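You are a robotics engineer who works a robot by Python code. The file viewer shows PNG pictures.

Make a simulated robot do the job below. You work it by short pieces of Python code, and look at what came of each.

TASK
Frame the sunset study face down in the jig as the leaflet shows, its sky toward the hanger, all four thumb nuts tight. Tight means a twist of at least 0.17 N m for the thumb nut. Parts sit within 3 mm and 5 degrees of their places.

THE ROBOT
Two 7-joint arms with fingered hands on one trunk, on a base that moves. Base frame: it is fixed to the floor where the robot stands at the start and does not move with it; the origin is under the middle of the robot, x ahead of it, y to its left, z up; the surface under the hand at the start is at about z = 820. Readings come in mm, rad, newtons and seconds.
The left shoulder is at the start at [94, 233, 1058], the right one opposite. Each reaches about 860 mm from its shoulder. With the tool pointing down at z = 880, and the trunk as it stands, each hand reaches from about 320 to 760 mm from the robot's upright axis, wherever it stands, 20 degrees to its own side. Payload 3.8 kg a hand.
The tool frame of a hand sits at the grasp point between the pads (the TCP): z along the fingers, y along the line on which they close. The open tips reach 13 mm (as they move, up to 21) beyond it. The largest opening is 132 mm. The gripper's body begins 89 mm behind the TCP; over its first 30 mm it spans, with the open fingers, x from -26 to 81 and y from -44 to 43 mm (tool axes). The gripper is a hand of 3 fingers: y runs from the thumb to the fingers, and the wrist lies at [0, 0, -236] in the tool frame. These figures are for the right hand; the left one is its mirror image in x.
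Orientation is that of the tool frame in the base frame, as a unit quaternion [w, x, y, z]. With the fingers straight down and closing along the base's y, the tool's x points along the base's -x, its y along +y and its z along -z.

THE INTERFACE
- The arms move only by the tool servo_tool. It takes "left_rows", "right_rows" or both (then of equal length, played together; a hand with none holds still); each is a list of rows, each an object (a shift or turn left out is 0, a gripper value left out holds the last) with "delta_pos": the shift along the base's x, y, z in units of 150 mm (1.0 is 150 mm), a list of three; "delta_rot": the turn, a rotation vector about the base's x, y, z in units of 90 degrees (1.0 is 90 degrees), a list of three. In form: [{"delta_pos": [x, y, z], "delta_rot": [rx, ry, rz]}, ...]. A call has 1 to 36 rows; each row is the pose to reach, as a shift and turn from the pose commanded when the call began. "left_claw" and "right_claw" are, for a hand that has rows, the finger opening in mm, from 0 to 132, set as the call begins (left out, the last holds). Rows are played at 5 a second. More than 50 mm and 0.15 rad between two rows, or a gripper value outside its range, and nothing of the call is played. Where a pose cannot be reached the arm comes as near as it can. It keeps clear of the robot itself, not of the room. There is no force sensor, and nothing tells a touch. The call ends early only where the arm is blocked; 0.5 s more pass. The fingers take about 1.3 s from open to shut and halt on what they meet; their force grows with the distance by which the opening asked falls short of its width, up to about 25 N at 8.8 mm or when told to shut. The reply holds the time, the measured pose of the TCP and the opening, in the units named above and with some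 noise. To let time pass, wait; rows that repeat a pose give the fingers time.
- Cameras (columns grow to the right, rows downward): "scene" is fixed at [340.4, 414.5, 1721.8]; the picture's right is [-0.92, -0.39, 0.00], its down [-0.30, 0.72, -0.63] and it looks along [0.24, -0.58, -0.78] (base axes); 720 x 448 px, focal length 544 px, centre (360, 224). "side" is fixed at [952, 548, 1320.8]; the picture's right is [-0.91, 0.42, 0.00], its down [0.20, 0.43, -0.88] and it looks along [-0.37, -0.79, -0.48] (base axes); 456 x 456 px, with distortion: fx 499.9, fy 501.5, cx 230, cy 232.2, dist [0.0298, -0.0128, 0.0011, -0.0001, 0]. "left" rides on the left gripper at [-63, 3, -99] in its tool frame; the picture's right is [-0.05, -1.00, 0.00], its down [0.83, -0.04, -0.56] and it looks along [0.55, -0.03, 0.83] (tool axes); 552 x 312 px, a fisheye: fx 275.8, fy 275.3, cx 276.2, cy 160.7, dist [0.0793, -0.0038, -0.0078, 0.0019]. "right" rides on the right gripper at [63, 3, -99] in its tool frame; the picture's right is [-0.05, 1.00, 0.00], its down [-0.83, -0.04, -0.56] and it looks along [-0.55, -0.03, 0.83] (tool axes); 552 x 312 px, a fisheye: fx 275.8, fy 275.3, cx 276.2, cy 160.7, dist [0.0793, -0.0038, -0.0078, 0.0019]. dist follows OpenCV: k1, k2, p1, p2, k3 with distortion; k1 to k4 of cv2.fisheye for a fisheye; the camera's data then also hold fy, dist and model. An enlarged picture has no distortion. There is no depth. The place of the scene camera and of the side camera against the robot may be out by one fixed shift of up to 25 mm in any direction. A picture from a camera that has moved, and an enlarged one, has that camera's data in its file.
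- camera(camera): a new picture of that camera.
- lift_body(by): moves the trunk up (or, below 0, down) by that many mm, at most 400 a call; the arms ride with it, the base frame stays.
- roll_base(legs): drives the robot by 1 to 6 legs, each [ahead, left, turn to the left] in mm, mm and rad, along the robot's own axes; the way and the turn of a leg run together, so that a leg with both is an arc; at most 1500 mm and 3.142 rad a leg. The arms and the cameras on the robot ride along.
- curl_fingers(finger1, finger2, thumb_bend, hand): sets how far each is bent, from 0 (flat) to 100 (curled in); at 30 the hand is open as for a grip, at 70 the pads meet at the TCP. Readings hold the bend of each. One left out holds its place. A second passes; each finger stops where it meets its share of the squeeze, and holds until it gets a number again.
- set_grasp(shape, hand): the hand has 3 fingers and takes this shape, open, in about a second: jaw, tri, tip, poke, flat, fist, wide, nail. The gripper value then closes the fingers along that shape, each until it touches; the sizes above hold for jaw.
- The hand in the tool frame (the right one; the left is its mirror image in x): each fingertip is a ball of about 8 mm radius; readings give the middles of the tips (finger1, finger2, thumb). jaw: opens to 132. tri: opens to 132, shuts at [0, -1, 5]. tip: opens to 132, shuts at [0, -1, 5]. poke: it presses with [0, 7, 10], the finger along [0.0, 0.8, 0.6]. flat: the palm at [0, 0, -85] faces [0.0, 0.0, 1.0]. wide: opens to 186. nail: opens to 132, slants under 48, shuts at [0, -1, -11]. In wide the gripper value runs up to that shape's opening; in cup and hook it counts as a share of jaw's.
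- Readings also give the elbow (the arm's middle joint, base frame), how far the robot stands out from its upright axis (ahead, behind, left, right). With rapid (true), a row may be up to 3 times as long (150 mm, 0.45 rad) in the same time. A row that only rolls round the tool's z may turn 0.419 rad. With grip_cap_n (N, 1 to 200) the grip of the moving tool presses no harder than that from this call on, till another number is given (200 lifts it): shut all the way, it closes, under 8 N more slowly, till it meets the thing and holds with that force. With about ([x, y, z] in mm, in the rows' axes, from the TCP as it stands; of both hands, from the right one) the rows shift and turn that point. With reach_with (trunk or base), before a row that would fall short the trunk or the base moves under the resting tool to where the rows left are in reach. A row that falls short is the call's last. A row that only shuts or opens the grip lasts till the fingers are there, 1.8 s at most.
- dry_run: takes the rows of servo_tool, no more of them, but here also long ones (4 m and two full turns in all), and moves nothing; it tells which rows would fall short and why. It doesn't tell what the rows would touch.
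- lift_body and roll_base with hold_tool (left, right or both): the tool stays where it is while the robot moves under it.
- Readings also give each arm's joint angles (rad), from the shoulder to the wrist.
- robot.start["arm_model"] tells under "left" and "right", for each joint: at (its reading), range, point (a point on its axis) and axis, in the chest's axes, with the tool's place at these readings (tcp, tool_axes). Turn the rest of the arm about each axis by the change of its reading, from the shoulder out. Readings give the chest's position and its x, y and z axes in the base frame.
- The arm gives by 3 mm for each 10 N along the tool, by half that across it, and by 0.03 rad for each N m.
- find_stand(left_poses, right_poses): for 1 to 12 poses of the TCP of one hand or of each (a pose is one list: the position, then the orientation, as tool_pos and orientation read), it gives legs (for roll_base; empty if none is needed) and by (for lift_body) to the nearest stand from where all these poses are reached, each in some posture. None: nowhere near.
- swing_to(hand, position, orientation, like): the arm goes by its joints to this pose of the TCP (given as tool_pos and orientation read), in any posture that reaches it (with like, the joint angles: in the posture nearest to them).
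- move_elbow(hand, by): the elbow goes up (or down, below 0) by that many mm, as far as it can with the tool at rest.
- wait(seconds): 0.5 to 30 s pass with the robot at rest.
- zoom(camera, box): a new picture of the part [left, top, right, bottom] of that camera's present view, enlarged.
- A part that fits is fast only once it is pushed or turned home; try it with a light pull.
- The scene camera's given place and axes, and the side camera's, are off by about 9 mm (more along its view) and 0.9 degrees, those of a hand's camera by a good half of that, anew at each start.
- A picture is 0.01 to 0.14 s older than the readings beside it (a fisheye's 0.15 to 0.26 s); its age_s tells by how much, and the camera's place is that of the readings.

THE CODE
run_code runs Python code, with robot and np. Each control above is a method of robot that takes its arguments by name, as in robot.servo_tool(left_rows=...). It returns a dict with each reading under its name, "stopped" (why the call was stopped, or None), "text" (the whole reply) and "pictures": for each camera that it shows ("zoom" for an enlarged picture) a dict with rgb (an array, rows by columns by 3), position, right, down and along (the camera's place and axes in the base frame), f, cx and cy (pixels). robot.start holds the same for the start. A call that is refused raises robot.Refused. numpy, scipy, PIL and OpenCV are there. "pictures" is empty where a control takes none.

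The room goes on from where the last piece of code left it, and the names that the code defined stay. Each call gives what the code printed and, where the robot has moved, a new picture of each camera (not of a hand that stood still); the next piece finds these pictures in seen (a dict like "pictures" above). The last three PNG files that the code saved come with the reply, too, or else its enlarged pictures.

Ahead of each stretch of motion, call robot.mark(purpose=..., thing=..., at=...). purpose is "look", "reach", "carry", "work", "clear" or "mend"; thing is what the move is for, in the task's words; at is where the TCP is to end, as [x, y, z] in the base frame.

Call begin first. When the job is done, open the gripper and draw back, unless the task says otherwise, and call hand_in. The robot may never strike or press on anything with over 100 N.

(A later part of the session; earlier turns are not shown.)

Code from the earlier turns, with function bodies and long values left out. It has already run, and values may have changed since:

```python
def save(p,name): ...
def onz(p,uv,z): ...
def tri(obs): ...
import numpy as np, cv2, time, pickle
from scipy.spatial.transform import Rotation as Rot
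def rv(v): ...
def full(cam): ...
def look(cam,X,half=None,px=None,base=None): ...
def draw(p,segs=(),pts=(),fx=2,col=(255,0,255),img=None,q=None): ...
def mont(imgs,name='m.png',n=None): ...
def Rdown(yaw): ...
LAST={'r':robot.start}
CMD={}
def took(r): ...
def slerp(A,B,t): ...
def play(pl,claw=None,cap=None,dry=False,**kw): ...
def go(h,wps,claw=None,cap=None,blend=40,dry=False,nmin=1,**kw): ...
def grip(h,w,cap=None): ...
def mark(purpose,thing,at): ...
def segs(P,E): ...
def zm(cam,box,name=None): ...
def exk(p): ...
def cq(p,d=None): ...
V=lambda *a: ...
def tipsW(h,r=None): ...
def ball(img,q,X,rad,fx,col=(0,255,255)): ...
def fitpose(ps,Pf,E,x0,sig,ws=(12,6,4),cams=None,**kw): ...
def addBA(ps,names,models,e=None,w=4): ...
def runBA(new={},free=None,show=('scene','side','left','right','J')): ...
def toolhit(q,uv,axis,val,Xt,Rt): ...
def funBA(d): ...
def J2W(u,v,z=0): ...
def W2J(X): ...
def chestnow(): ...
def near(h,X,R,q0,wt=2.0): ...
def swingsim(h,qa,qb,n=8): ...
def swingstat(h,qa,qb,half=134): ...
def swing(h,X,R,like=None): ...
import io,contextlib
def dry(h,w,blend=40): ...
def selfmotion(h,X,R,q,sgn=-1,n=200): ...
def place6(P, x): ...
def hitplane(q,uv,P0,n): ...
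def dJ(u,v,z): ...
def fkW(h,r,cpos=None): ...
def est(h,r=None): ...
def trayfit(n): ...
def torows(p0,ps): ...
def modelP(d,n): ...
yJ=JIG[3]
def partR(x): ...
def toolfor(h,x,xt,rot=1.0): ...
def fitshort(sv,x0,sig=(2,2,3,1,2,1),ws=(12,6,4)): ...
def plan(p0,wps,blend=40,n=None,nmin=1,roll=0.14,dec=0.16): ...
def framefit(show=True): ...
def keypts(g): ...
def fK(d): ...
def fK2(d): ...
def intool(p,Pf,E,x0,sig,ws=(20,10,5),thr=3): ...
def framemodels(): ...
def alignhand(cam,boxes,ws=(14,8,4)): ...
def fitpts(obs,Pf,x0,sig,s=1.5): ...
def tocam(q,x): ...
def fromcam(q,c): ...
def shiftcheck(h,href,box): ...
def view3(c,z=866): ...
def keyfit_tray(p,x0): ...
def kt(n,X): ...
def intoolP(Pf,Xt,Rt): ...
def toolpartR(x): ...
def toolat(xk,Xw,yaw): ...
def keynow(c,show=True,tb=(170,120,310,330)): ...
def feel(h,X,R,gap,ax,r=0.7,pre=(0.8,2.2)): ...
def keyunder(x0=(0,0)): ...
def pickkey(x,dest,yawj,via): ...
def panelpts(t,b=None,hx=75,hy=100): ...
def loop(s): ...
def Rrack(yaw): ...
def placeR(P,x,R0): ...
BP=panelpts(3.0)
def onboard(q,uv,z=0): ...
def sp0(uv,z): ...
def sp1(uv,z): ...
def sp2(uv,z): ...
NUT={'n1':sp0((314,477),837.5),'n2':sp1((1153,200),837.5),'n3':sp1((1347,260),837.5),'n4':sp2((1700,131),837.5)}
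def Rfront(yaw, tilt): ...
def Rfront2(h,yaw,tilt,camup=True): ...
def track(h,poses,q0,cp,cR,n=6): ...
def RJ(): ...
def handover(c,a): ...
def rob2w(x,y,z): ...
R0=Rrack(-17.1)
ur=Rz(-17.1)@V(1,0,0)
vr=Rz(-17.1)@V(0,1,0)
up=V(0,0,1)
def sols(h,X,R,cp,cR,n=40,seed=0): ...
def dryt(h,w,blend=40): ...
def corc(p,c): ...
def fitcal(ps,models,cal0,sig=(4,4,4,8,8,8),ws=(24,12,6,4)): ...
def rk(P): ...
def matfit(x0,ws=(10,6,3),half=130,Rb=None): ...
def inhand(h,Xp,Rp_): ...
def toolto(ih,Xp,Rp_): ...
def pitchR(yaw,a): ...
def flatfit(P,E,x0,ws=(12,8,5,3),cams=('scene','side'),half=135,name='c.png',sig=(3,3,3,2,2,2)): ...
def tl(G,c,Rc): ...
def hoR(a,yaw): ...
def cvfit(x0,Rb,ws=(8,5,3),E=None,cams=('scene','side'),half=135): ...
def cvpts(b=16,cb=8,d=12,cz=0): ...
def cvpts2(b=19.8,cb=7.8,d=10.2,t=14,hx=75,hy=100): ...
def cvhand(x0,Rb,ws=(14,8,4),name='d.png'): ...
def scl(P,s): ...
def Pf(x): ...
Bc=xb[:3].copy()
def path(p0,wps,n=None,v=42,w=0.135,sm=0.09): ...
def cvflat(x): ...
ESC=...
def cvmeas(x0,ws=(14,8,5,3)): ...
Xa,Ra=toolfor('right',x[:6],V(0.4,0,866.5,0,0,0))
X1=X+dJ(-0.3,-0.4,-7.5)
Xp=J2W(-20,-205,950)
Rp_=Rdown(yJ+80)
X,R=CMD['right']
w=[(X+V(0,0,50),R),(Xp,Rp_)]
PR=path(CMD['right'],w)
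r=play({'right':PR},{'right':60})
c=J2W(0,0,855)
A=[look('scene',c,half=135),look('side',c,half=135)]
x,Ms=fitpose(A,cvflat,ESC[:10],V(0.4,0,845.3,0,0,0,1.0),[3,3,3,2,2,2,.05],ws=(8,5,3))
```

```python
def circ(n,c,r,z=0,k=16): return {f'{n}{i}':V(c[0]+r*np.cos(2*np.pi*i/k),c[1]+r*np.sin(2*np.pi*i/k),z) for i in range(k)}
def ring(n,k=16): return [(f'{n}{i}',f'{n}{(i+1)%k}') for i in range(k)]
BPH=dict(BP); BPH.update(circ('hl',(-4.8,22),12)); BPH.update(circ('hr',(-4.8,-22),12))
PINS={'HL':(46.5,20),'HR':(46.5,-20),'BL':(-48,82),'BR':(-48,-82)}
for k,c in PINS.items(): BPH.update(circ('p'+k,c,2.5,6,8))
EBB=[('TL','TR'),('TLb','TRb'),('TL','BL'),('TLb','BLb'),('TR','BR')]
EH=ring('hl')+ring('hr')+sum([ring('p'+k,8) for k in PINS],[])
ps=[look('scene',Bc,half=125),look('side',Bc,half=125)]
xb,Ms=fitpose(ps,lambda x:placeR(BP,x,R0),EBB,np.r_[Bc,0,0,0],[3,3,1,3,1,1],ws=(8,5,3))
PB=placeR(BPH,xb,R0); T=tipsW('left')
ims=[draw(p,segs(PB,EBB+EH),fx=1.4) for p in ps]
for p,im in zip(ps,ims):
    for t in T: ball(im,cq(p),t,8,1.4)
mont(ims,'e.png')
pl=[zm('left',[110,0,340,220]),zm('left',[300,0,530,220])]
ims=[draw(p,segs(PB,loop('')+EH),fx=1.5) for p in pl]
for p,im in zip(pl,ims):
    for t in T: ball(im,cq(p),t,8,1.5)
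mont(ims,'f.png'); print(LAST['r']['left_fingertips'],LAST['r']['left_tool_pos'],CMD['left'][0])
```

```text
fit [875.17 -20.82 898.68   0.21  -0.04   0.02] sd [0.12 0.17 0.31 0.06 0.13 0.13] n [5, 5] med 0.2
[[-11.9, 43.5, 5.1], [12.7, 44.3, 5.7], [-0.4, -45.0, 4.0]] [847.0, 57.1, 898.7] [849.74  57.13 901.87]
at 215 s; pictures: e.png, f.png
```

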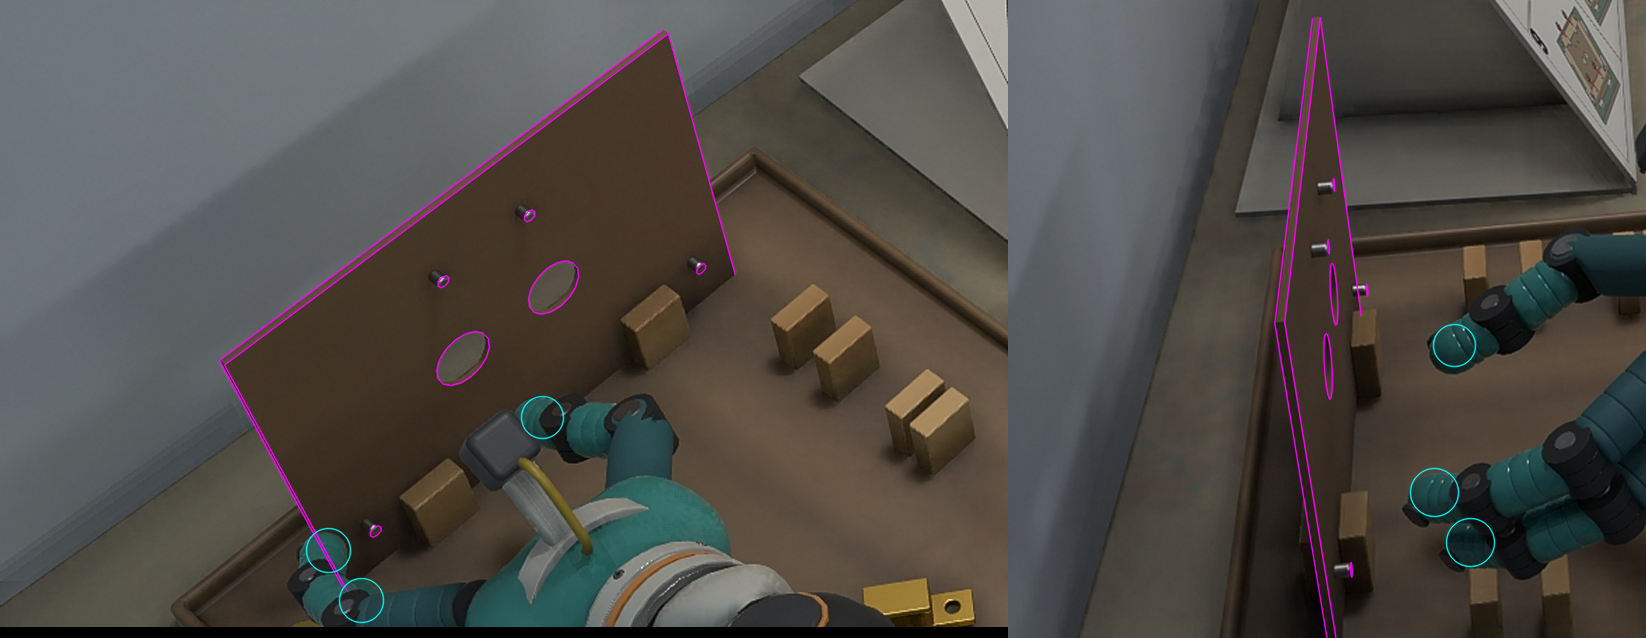

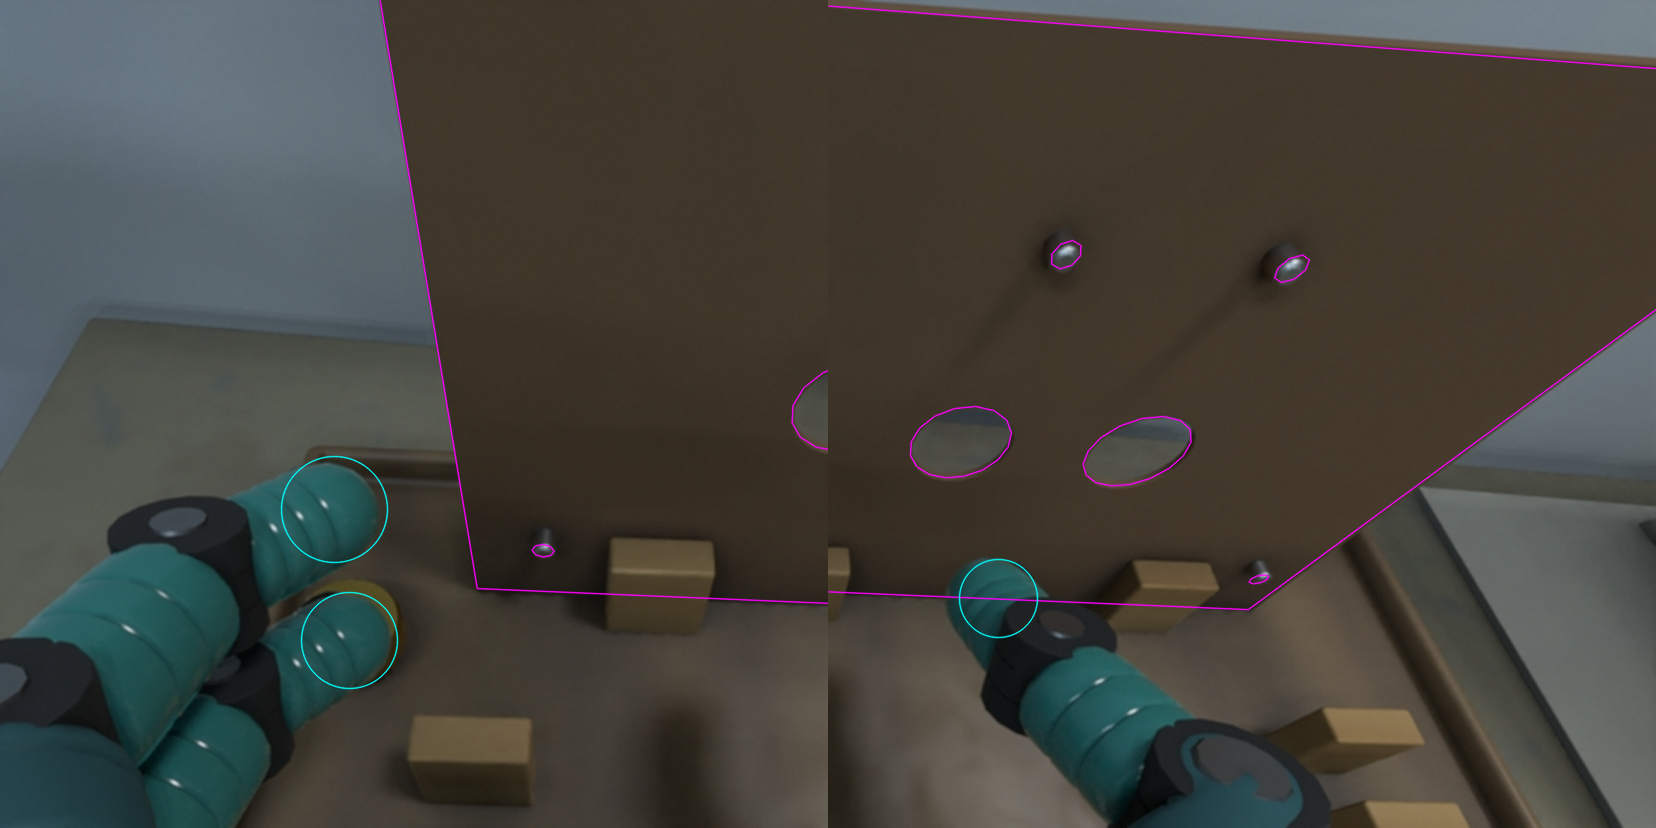

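```python
Rb0=R0@rv(np.radians(xb[3:6])); Bc=xb[:3].copy()
Rg=Rfront(-16.9-1.6,25)
th=V(-0.2,-44.4,4.0)
XB=Bc+Rb0@V(-6.0,23.6,-1.5)-Rg@th
for t in ([-12,43,5.2],[12,43,5.4],th): print(np.round(Rb0.T@(XB+Rg@V(*t)-Bc),1))
mark('reach','backboard',XB)
r=go('left',[(XB-16*ur,Rg)],nmin=3,claw=71)
print(r['left_tool_pos'],CMD['left'][0],r['left_joint angles'],r['left_fingertips'])
T=tipsW('left'); print([np.round(Rb0.T@(t-Bc),1) for t in T])
ims=[]
for cam,t in (('side',T[2]),('side',T[:2].mean(0)),('left',T[2]),('left',T[:2].mean(0))):
    p=look(cam,t,half=32); im=draw(p,segs(PB,loop('')+EH),fx=1)
    for tt in T: ball(im,cq(p),tt,8,1)
    ims.append(im)
mont(ims,'e.png',n=2)
```

```text
[  4.2 110.8 -10. ]
[-17.6 111.1  -0.1]
[-6.  23.6 -1.5]
[879.2, 50.6, 893.1] [878.74  49.32 894.18] [1.438, 1.698, -1.173, 1.925, -2.787, 0.843, 0.052] [[-11.9, 43.5, 5.1], [12.7, 44.3, 5.7], [-0.4, -45.0, 4.0]]
[array([  3.1, 112.7,   6. ]), array([-19.5, 113.8,  15.9]), array([-6.9, 24.4, 14.3])]
at 216 s; pictures: scene, left, side, e.png
```

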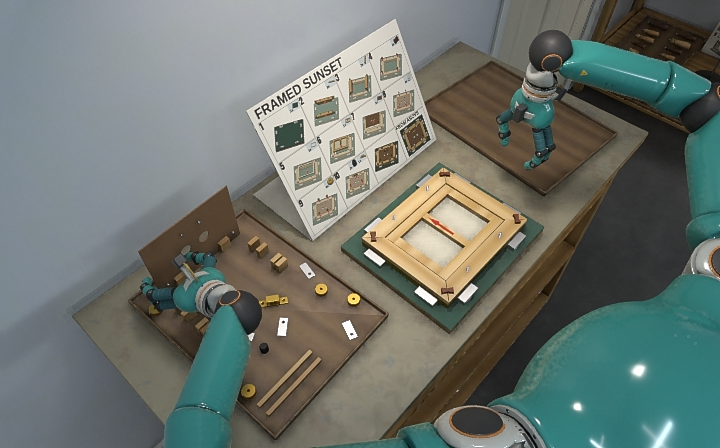

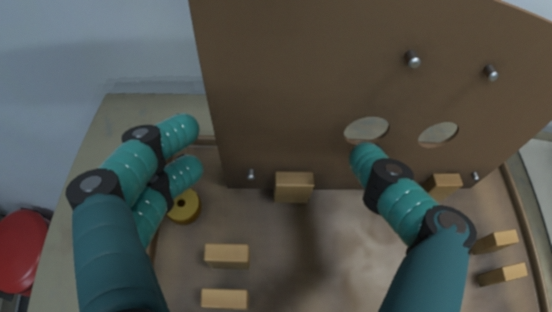

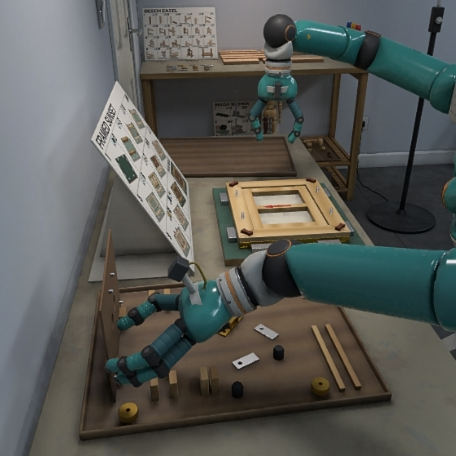

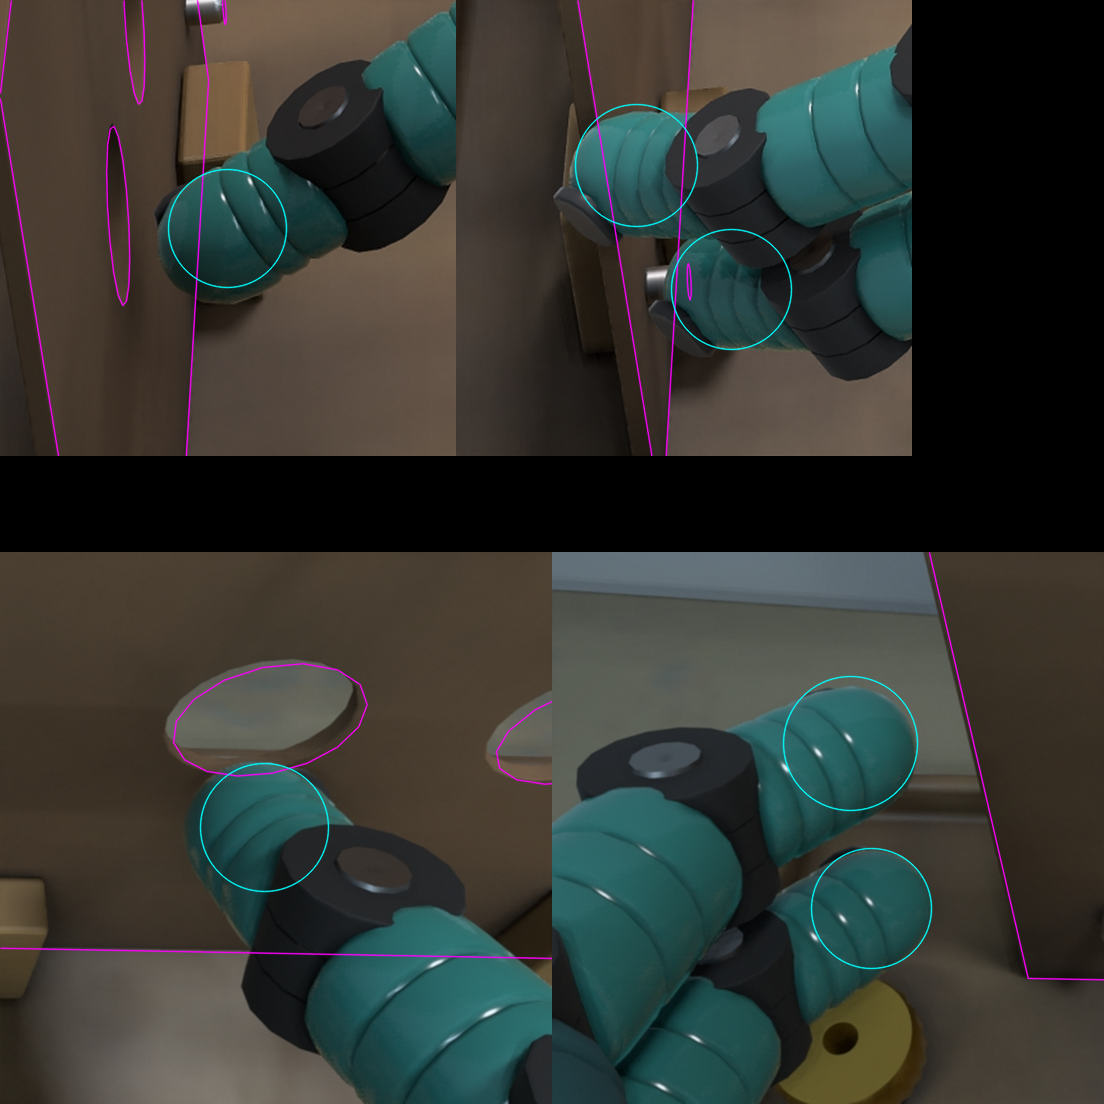

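```python
X1=XB+0.6*up-0.6*vr
r=go('left',[(X1,Rg,6)],nmin=3)
T=tipsW('left'); print([np.round(Rb0.T@(t-Bc),1) for t in T])
def bbfit(x0,Rb,ws=(8,5,3),E=None,name='e.png',cams=('scene','side')):
    E=E or EBB
    ps=[look(cam,x0[:3],half=125) for cam in cams]
    x,Ms=fitpose(ps,lambda x:placeR(BPH,x,Rb),E,x0,[3,3,3,3,3,3],ws=ws)
    mont([draw(p,segs(placeR(BPH,x,Rb),E+EH),fx=1.3) for p in ps],name)
    Rr=Rb@rv(np.radians(x[3:6])); print([np.round(Rr.T@(t-x[:3]),1) for t in tipsW('left')]); return x,Rr
x,Rr=bbfit(xb,R0)
if np.linalg.norm(x[:3]-xb[:3])<2.5:
    r=grip('left',0,cap=18); r=took(robot.wait(seconds=0.5))
    print(r['left_fingertips'],r['left_grip_width'])
    x,Rr=bbfit(x,R0)
T=tipsW('left')
mont([look('left',T[2],half=30)['rgb'],look('left',T[:2].mean(0),half=30)['rgb'],look('side',T[:2].mean(0),half=30)['rgb']],'f.png')
```

```text
[array([  4.5, 111.2,  -9.6]), array([-18. , 112.2,   0.3]), array([-5.3, 22.9, -1.3])]
fit [875.12 -20.78 898.71   0.23   0.     0.  ] sd [0.12 0.17 0.32 0.06 0.13 0.13] n [5, 5] med 0.21
[array([  4.4, 111.2,  -9.7]), array([-18.1, 112.2,   0.2]), array([-5.4, 22.9, -1.3])]
[[-12.1, 29.6, 5.1], [11.2, 37.0, 5.2], [0.2, -39.3, 4.4]] 56.4
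fit [873.92 -19.16 898.7    0.26  -1.41   0.03] sd [0.11 0.18 0.33 0.06 0.12 0.14] n [5, 5] med 0.22
[array([  5.2,  95.3, -12.8]), array([-15.7, 103. ,  -2.7]), array([-5.4, 26.6, -4.6])]
at 219 s; pictures: scene, left, side, e.png, f.png
```

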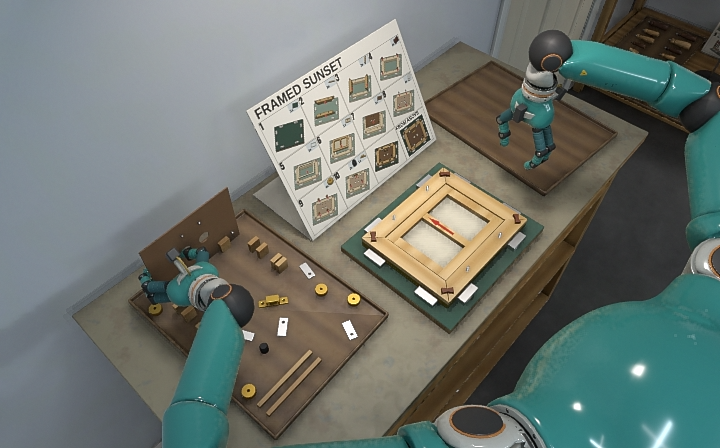

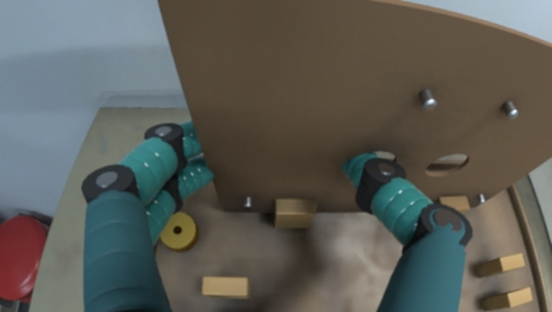

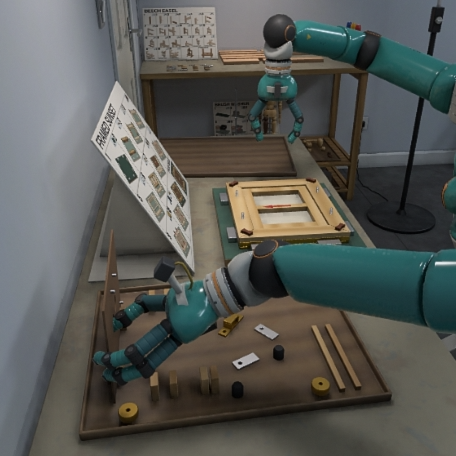

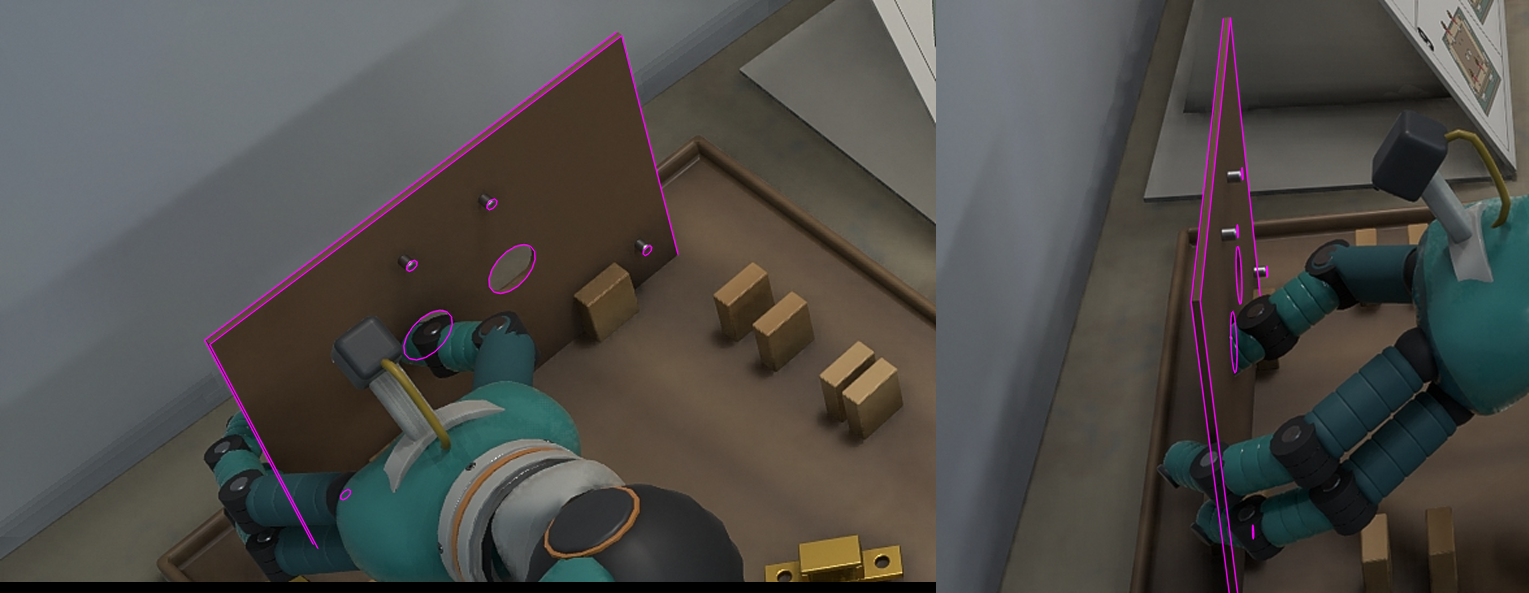

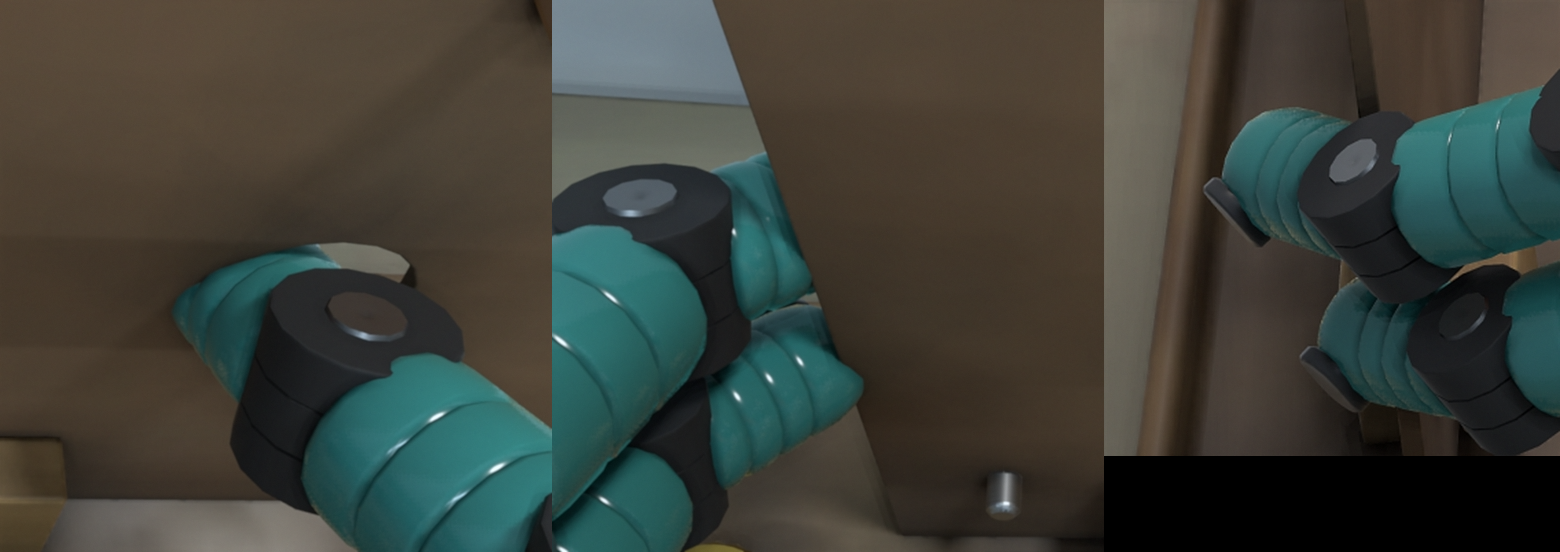

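```python
mark('carry','backboard',J2W(-5,67,875))
dR=Rb0@Rr.T; Pv=x[:3]+Rr@V(-68,0,-1.5)
X,R=CMD['left']; X1=Pv+dR@(X-Pv); R1=dR@R
r=go('left',[(X1+3*up,R1,4),(X1+42*up,R1,12)],blend=3)
print(r['left_fingertips'],r['left_grip_width'],r['stopped'],r['left_tool_pos'],CMD['left'][0])
x0=xb.copy(); x0[2]+=41
x,Rr=bbfit(x0,R0,ws=(14,8,5,3))
```

```text
[[-11.2, 21.0, 4.4], [12.1, 27.1, 4.1], [-0.3, -30.7, 3.2]] 41.4 None [895.3, 45.5, 936.7] [895.37  43.57 936.83]
fit [876.11 -18.73 939.27   4.06  -1.73  -1.3 ] sd [2.03 1.63 2.61 0.7  1.91 0.69] n [4, 0] med 0.29
[array([  3.3,  86.9, -15.4]), array([-17.2,  93.8,  -4.8]), array([-4.8, 36. , -3.9])]
at 220 s; pictures: scene, left, side, e.png
```

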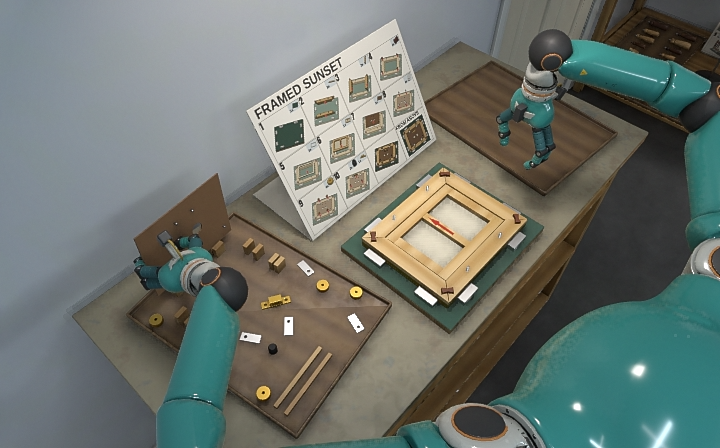

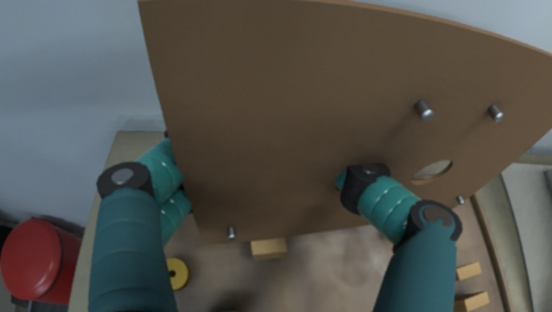

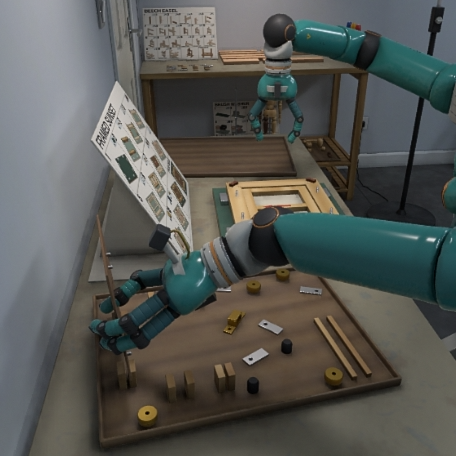

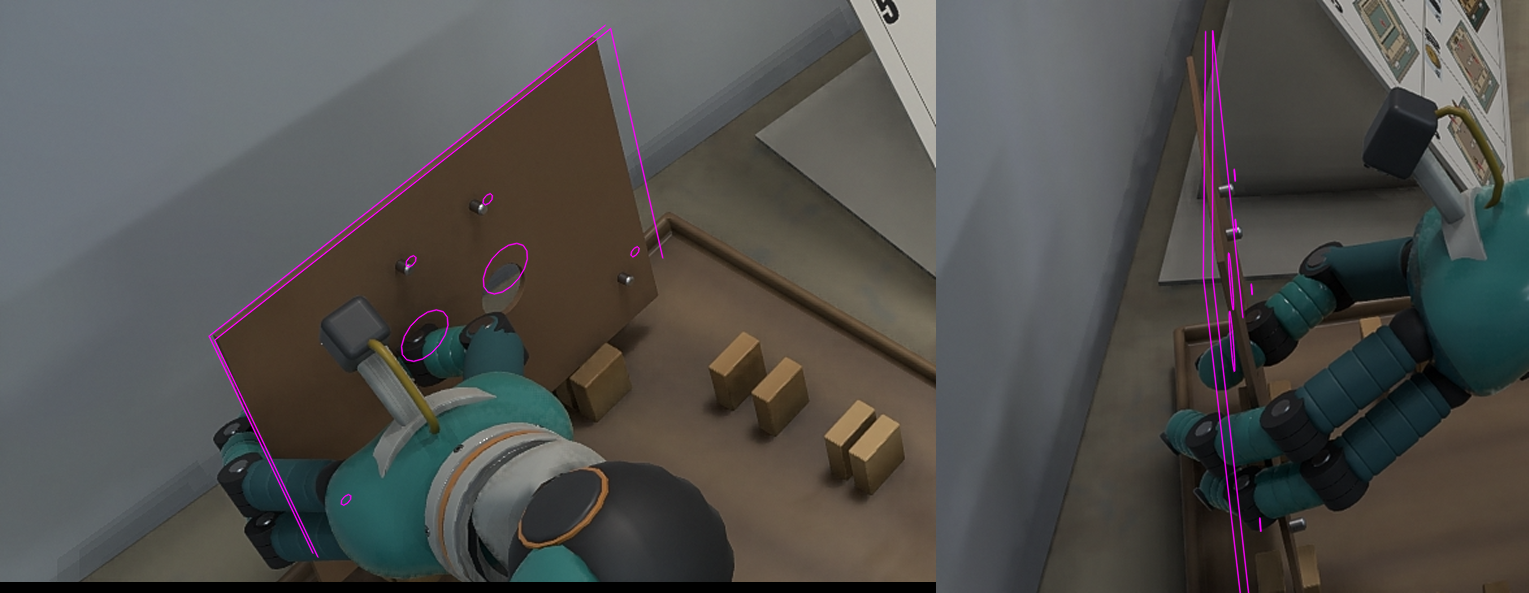

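```python
c=Bc+35*up
A=[look('scene',c,half=130),look('side',c,half=130)]
mont([draw(p,fx=1.5) for p in A],'e.png')
B=[zm('left',[120,0,380,260]),zm('left',[292,0,552,260])]
mont([draw(p,fx=1.4) for p in B],'f.png')
save(draw(zm('side',[80,250,420,456]),fx=2.2),'g.png')
```

```text
at 220 s; pictures: e.png, f.png, g.png
```

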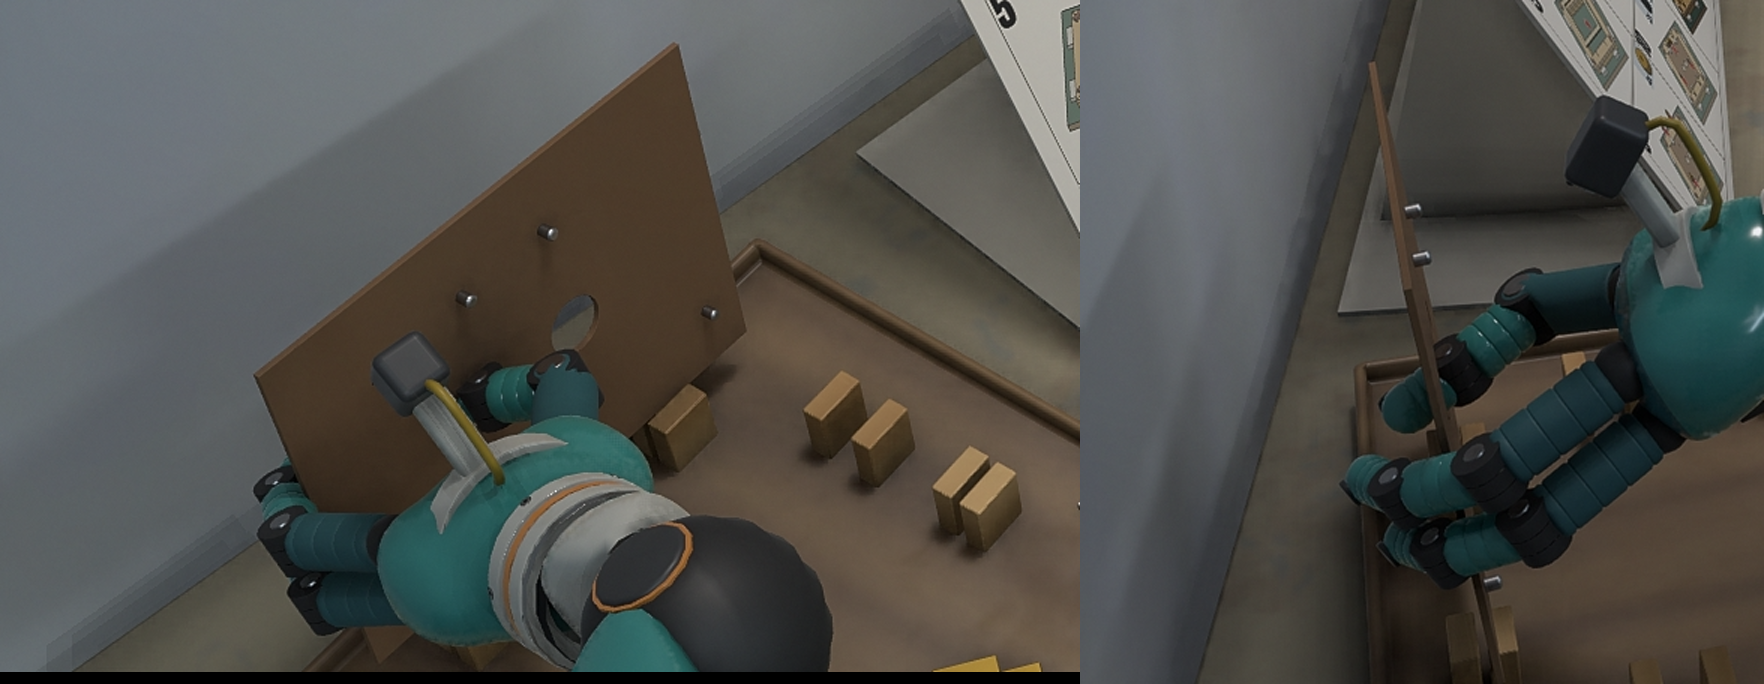

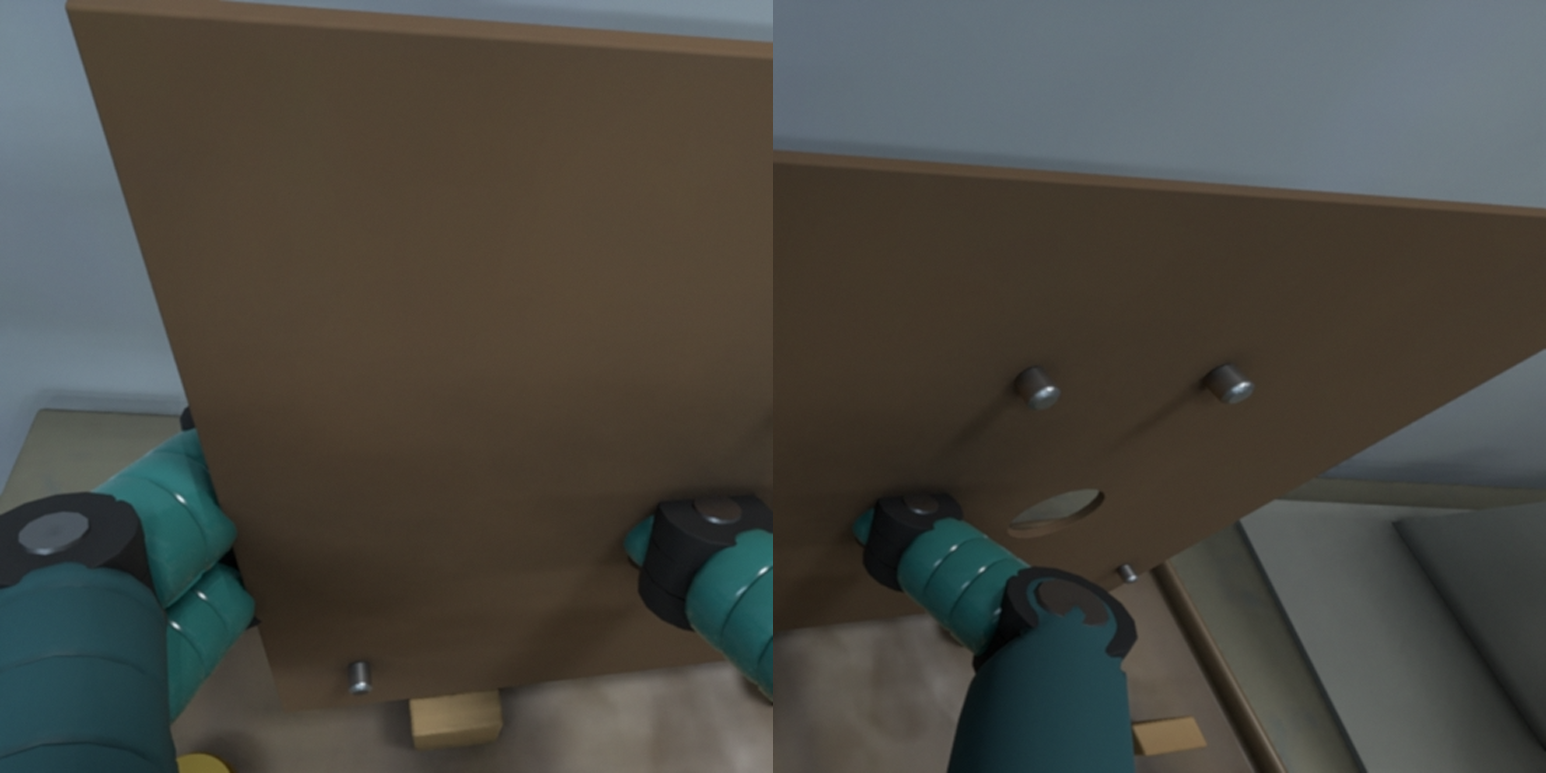

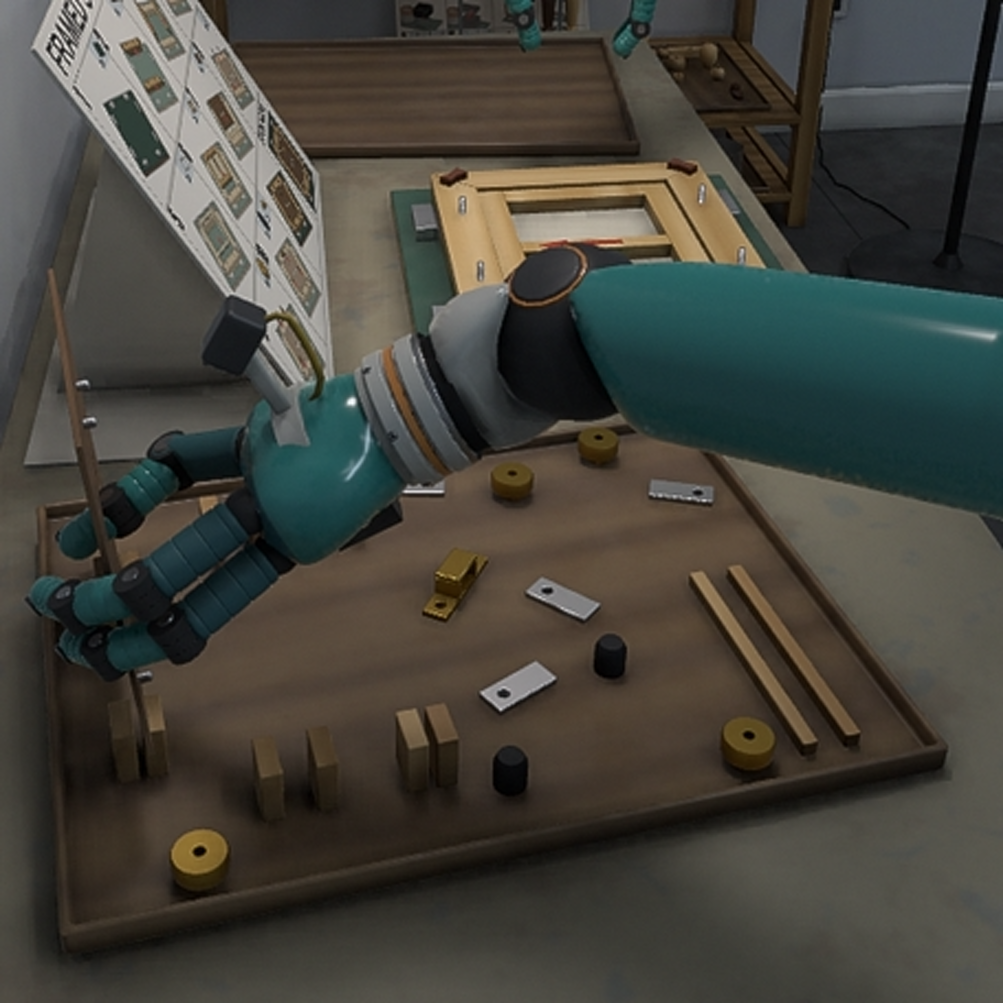

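```python
obs=[(cq(A[0]),1.5,(0,0),{'TL':(258,378),'TR':(678,45),'BR':(746,330),'BL':(379,662)}),(cq(A[1]),1.5,(-1080,0),{'TR':(1377,63),'TL':(1413,291)})]
x=fitpts(obs,lambda x:placeR(BPH,x,R0),np.r_[c,0,0,0],[20,20,20,10,10,10])
x,Rr=bbfit(x,R0,ws=(6,4,3),E=EBB+[('BR','BL')]+ring('hr'))
PB=placeR(BPH,x,R0); print({k:rk(PB[k]) for k in ('TL','TR','BL','BR')})
pg=zm('side',[80,250,420,456]); sc=full('scene')
print(NUT)
for k,uv in (('n4',(199,853)),('n1',(748,736)),('n2',(512,474)),('n3',(598,438))):
    print(k,np.round(onz(cq(pg),V(*uv)/2.2,837.5),1))
for uv in ((155,318),(262.5,392),(322,285),(355.5,291)): print(np.round(onz(cq(sc),uv,837.5),1))
Hb=[PB['BL']*0.75+PB['BR']*0.25,PB['BL']*0.25+PB['BR']*0.75]
mont([look('side',Hb[0],half=35)['rgb'],look('scene',Hb[1],half=35)['rgb'],look('left',Hb[0],half=35)['rgb']],'f.png')
```

```text
fit [872.52 -11.64 936.54   8.44   4.08  -5.43] sd [0.36 0.42 0.49 0.16 0.25 0.14] res [ 1.  1.  1. -0. -0.  0. -1.  1. -1. -1. -1. -0.]
fit [872.07 -11.48 936.77   8.61   4.46  -5.66] sd [0.08 0.16 0.2  0.05 0.07 0.1 ] n [6, 6] med 0.18
[array([  1.8,  79.3, -26.8]), array([-20.2,  85.1, -19. ]), array([ -3.6,  28.8, -12.1])]
{'TL': array([ 110.5,  100.9, 1021.6]), 'TR': array([ 139.5,  -95.9, 1000.8]), 'BL': array([ 97.7, 114.7, 872.8]), 'BR': array([126.8, -82. , 852. ])}
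{'n1': array([655.04, 174.77, 837.5 ]), 'n2': array([627.59, -55.42, 837.5 ]), 'n3': array([561.15, -59.67, 837.5 ]), 'n4': array([896.88, 104.38, 837.5 ])}
n4 [875.1 122.5 837.5]
n1 [627.  167.9 837.5]
n2 [626.2 -65.4 837.5]
n3 [561.5 -76.1 837.5]
[882.7 123.4 837.5]
[630.3 168.3 837.5]
[629.3 -63.2 837.5]
[564.3 -76.4 837.5]
at 220 s; pictures: e.png, f.png
```

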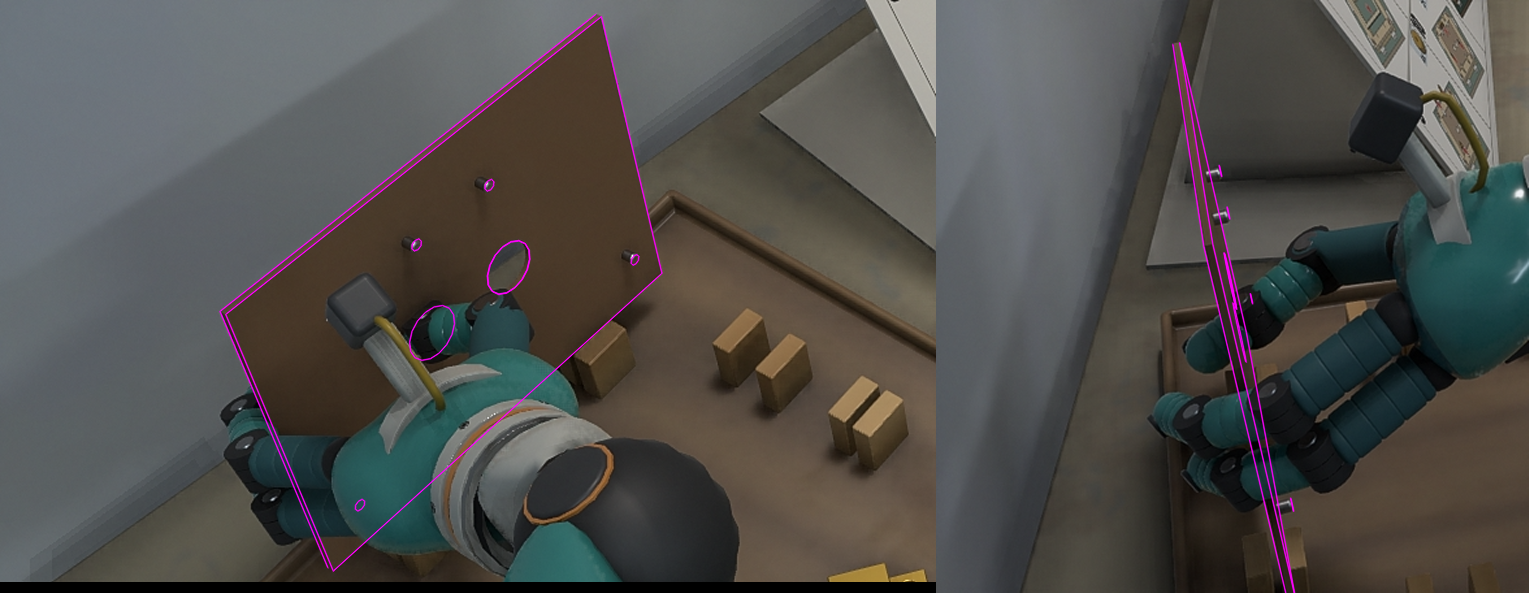

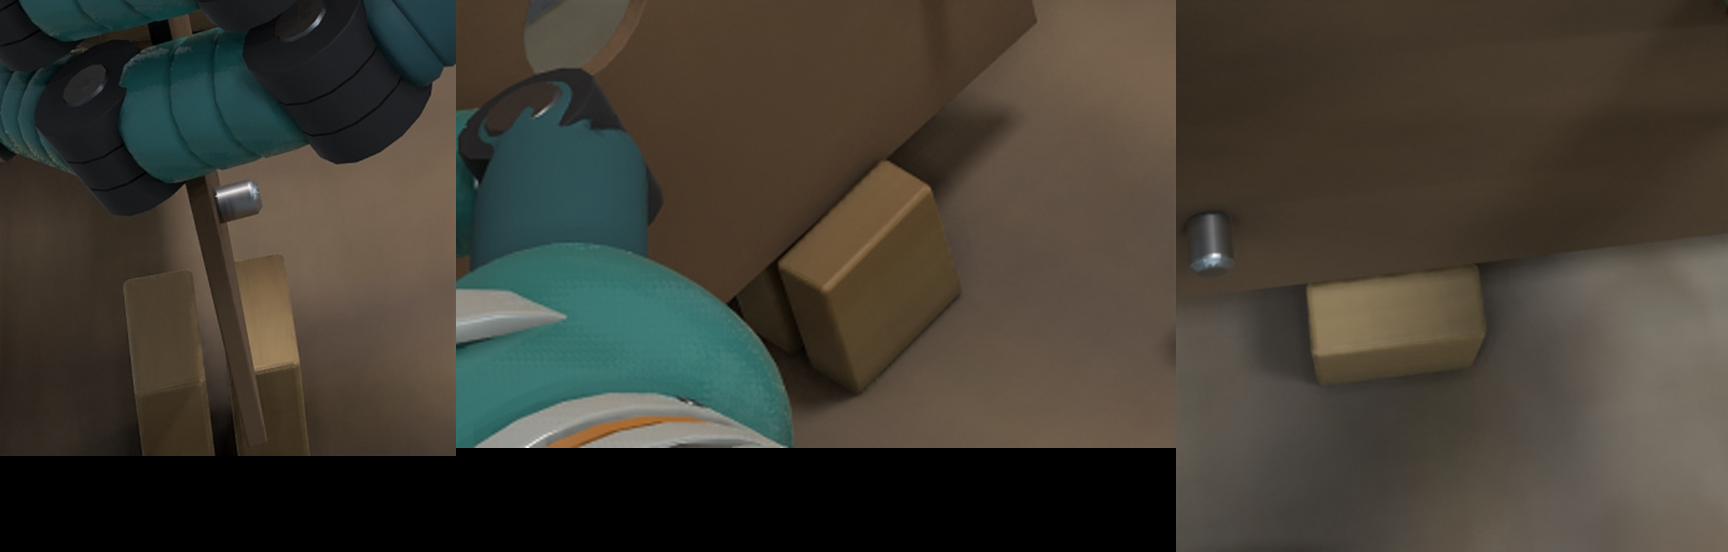

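```python
G={'n4':V(878,123,838),'n1':V(628,168,838),'n2':V(627,-64,838),'n3':V(562,-76,838)}
def nutfit(c,cams=('scene','side'),r=None,ws=(30,16,8,4),show=None):
    ps=[look(cam,c,half=26) for cam in cams]
    # the dark bore in the nut's top
    obs=[]
    for p in ps:
        g=p['rgb'].astype(float); yel=(g[...,0]-g[...,2]>45)&(g[...,0]>90)
        m=cv2.morphologyEx(yel.astype(np.uint8),cv2.MORPH_CLOSE,np.ones((3,3),np.uint8))
        n,lab,st,cen=cv2.connectedComponentsWithStats(1-m)
        H,W_=m.shape; best=[(np.hypot(*(cen[i]-[W_/2,H/2])),i) for i in range(1,n) if 100<st[i,4]<6000 and st[i,0]>0 and st[i,1]>0 and st[i,0]+st[i,2]<W_ and st[i,1]+st[i,3]<H]
        uv=cen[min(best)[1]] if best else None; obs.append((cq(p),uv))
        if show is not None:
            im=p['rgb'].copy()
            if uv is not None: cv2.circle(im,tuple(np.round(uv).astype(int).tolist()),3,(255,0,255),-1)
            show.append(cv2.resize(im,None,fx=.6,fy=.6))
    if any(o[1] is None for o in obs): return None
    return tri(obs)
sh=[]
for k,c_ in G.items(): print(k,nutfit(c_,show=sh))
mont(sh,'f.png',n=4)
```

```text
n4 (array([875.93, 127.22, 843.77]), [0.11474076661746348, 0.11474076661730763])
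n1 (array([627.76, 169.2 , 839.49]), [0.03287999226261071, 0.03287999226269242])
n2 (array([627.58, -62.77, 840.14]), [0.12060442634735369, 0.12060442634736322])
n3 (array([562.21, -74.59, 839.08]), [0.06787990742699199, 0.06787990742703441])
at 220 s; pictures: f.png
```

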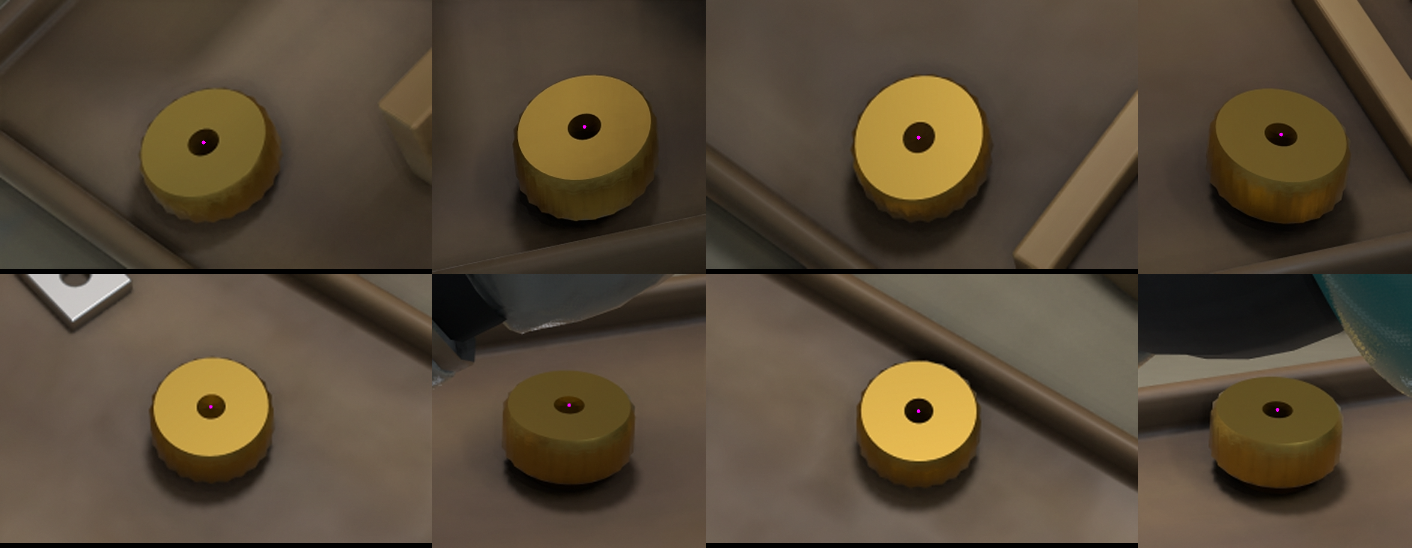

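```python
mark('mend','backboard',CMD['left'][0]+22*up)
nt=Rrack(-17.1+6.85)[:,2]; nb=Rr[:,2]; ax=np.cross(nb,nt); ax[:2]*=0.6; print(np.degrees(ax))
dR=rv(ax); Pv=x[:3]+Rr@V(-75,-50,-1.5)
X,R=CMD['left']; X1=Pv+dR@(X-Pv); R1=dR@R
ps_=[((X+X1)/2-3.5*up,slerp(R,R1,0.3)),(X1-6.5*up,slerp(R,R1,0.8)),(X1-6.5*up,R1),(X1-4*up,R1),(X1+1*up,R1),(X1+8*up,R1),(X1+16*up,R1),(X1+22*up,R1)]
with contextlib.redirect_stdout(io.StringIO()): rr=play({'left':ps_},dry=True)
print(rr['text'].split('\n')[0])
r=play({'left':ps_})
print(r['left_fingertips'],r['left_grip_width'],r['stopped'],r['left_tool_pos'],CMD['left'][0])
sh=[]
for k,c_ in G.items(): print(k,nutfit(c_,show=sh))
x0=np.r_[Pv+dR@(x[:3]-Pv)+22*up,np.degrees(Rot.from_matrix(R0.T@dR@Rr).as_rotvec())]
x,Rr=bbfit(x0,R0,ws=(16,10,6,4,3),E=EBB+[('BR','BL')]+ring('hr'))
```

```text
[-0.43 -2.37 -1.98]
every row is in reach
[[-12.0, 17.5, 2.3], [11.8, 26.4, 3.8], [0.0, -27.0, 1.8]] 39.2 None [895.3, 43.2, 959.7] [895.36  43.02 959.49]
n4 (array([873.67, 132.91, 861.12]), [0.0024329254589317765, 0.002432925459006377])
n1 (array([624.38, 162.41, 844.09]), [0.06853965955458301, 0.06853965955483414])
n2 None
n3 None
fit [867.85  -8.56 961.89   9.16   4.14  -7.77] sd [0.16 0.21 0.48 0.09 0.13 0.18] n [4, 4] med 0.54
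[array([ -0.2,  71.1, -30.5]), array([-24.1,  78.4, -25.7]), array([ -6. ,  27.7, -16. ])]
at 222 s; pictures: scene, left, side, e.png
```

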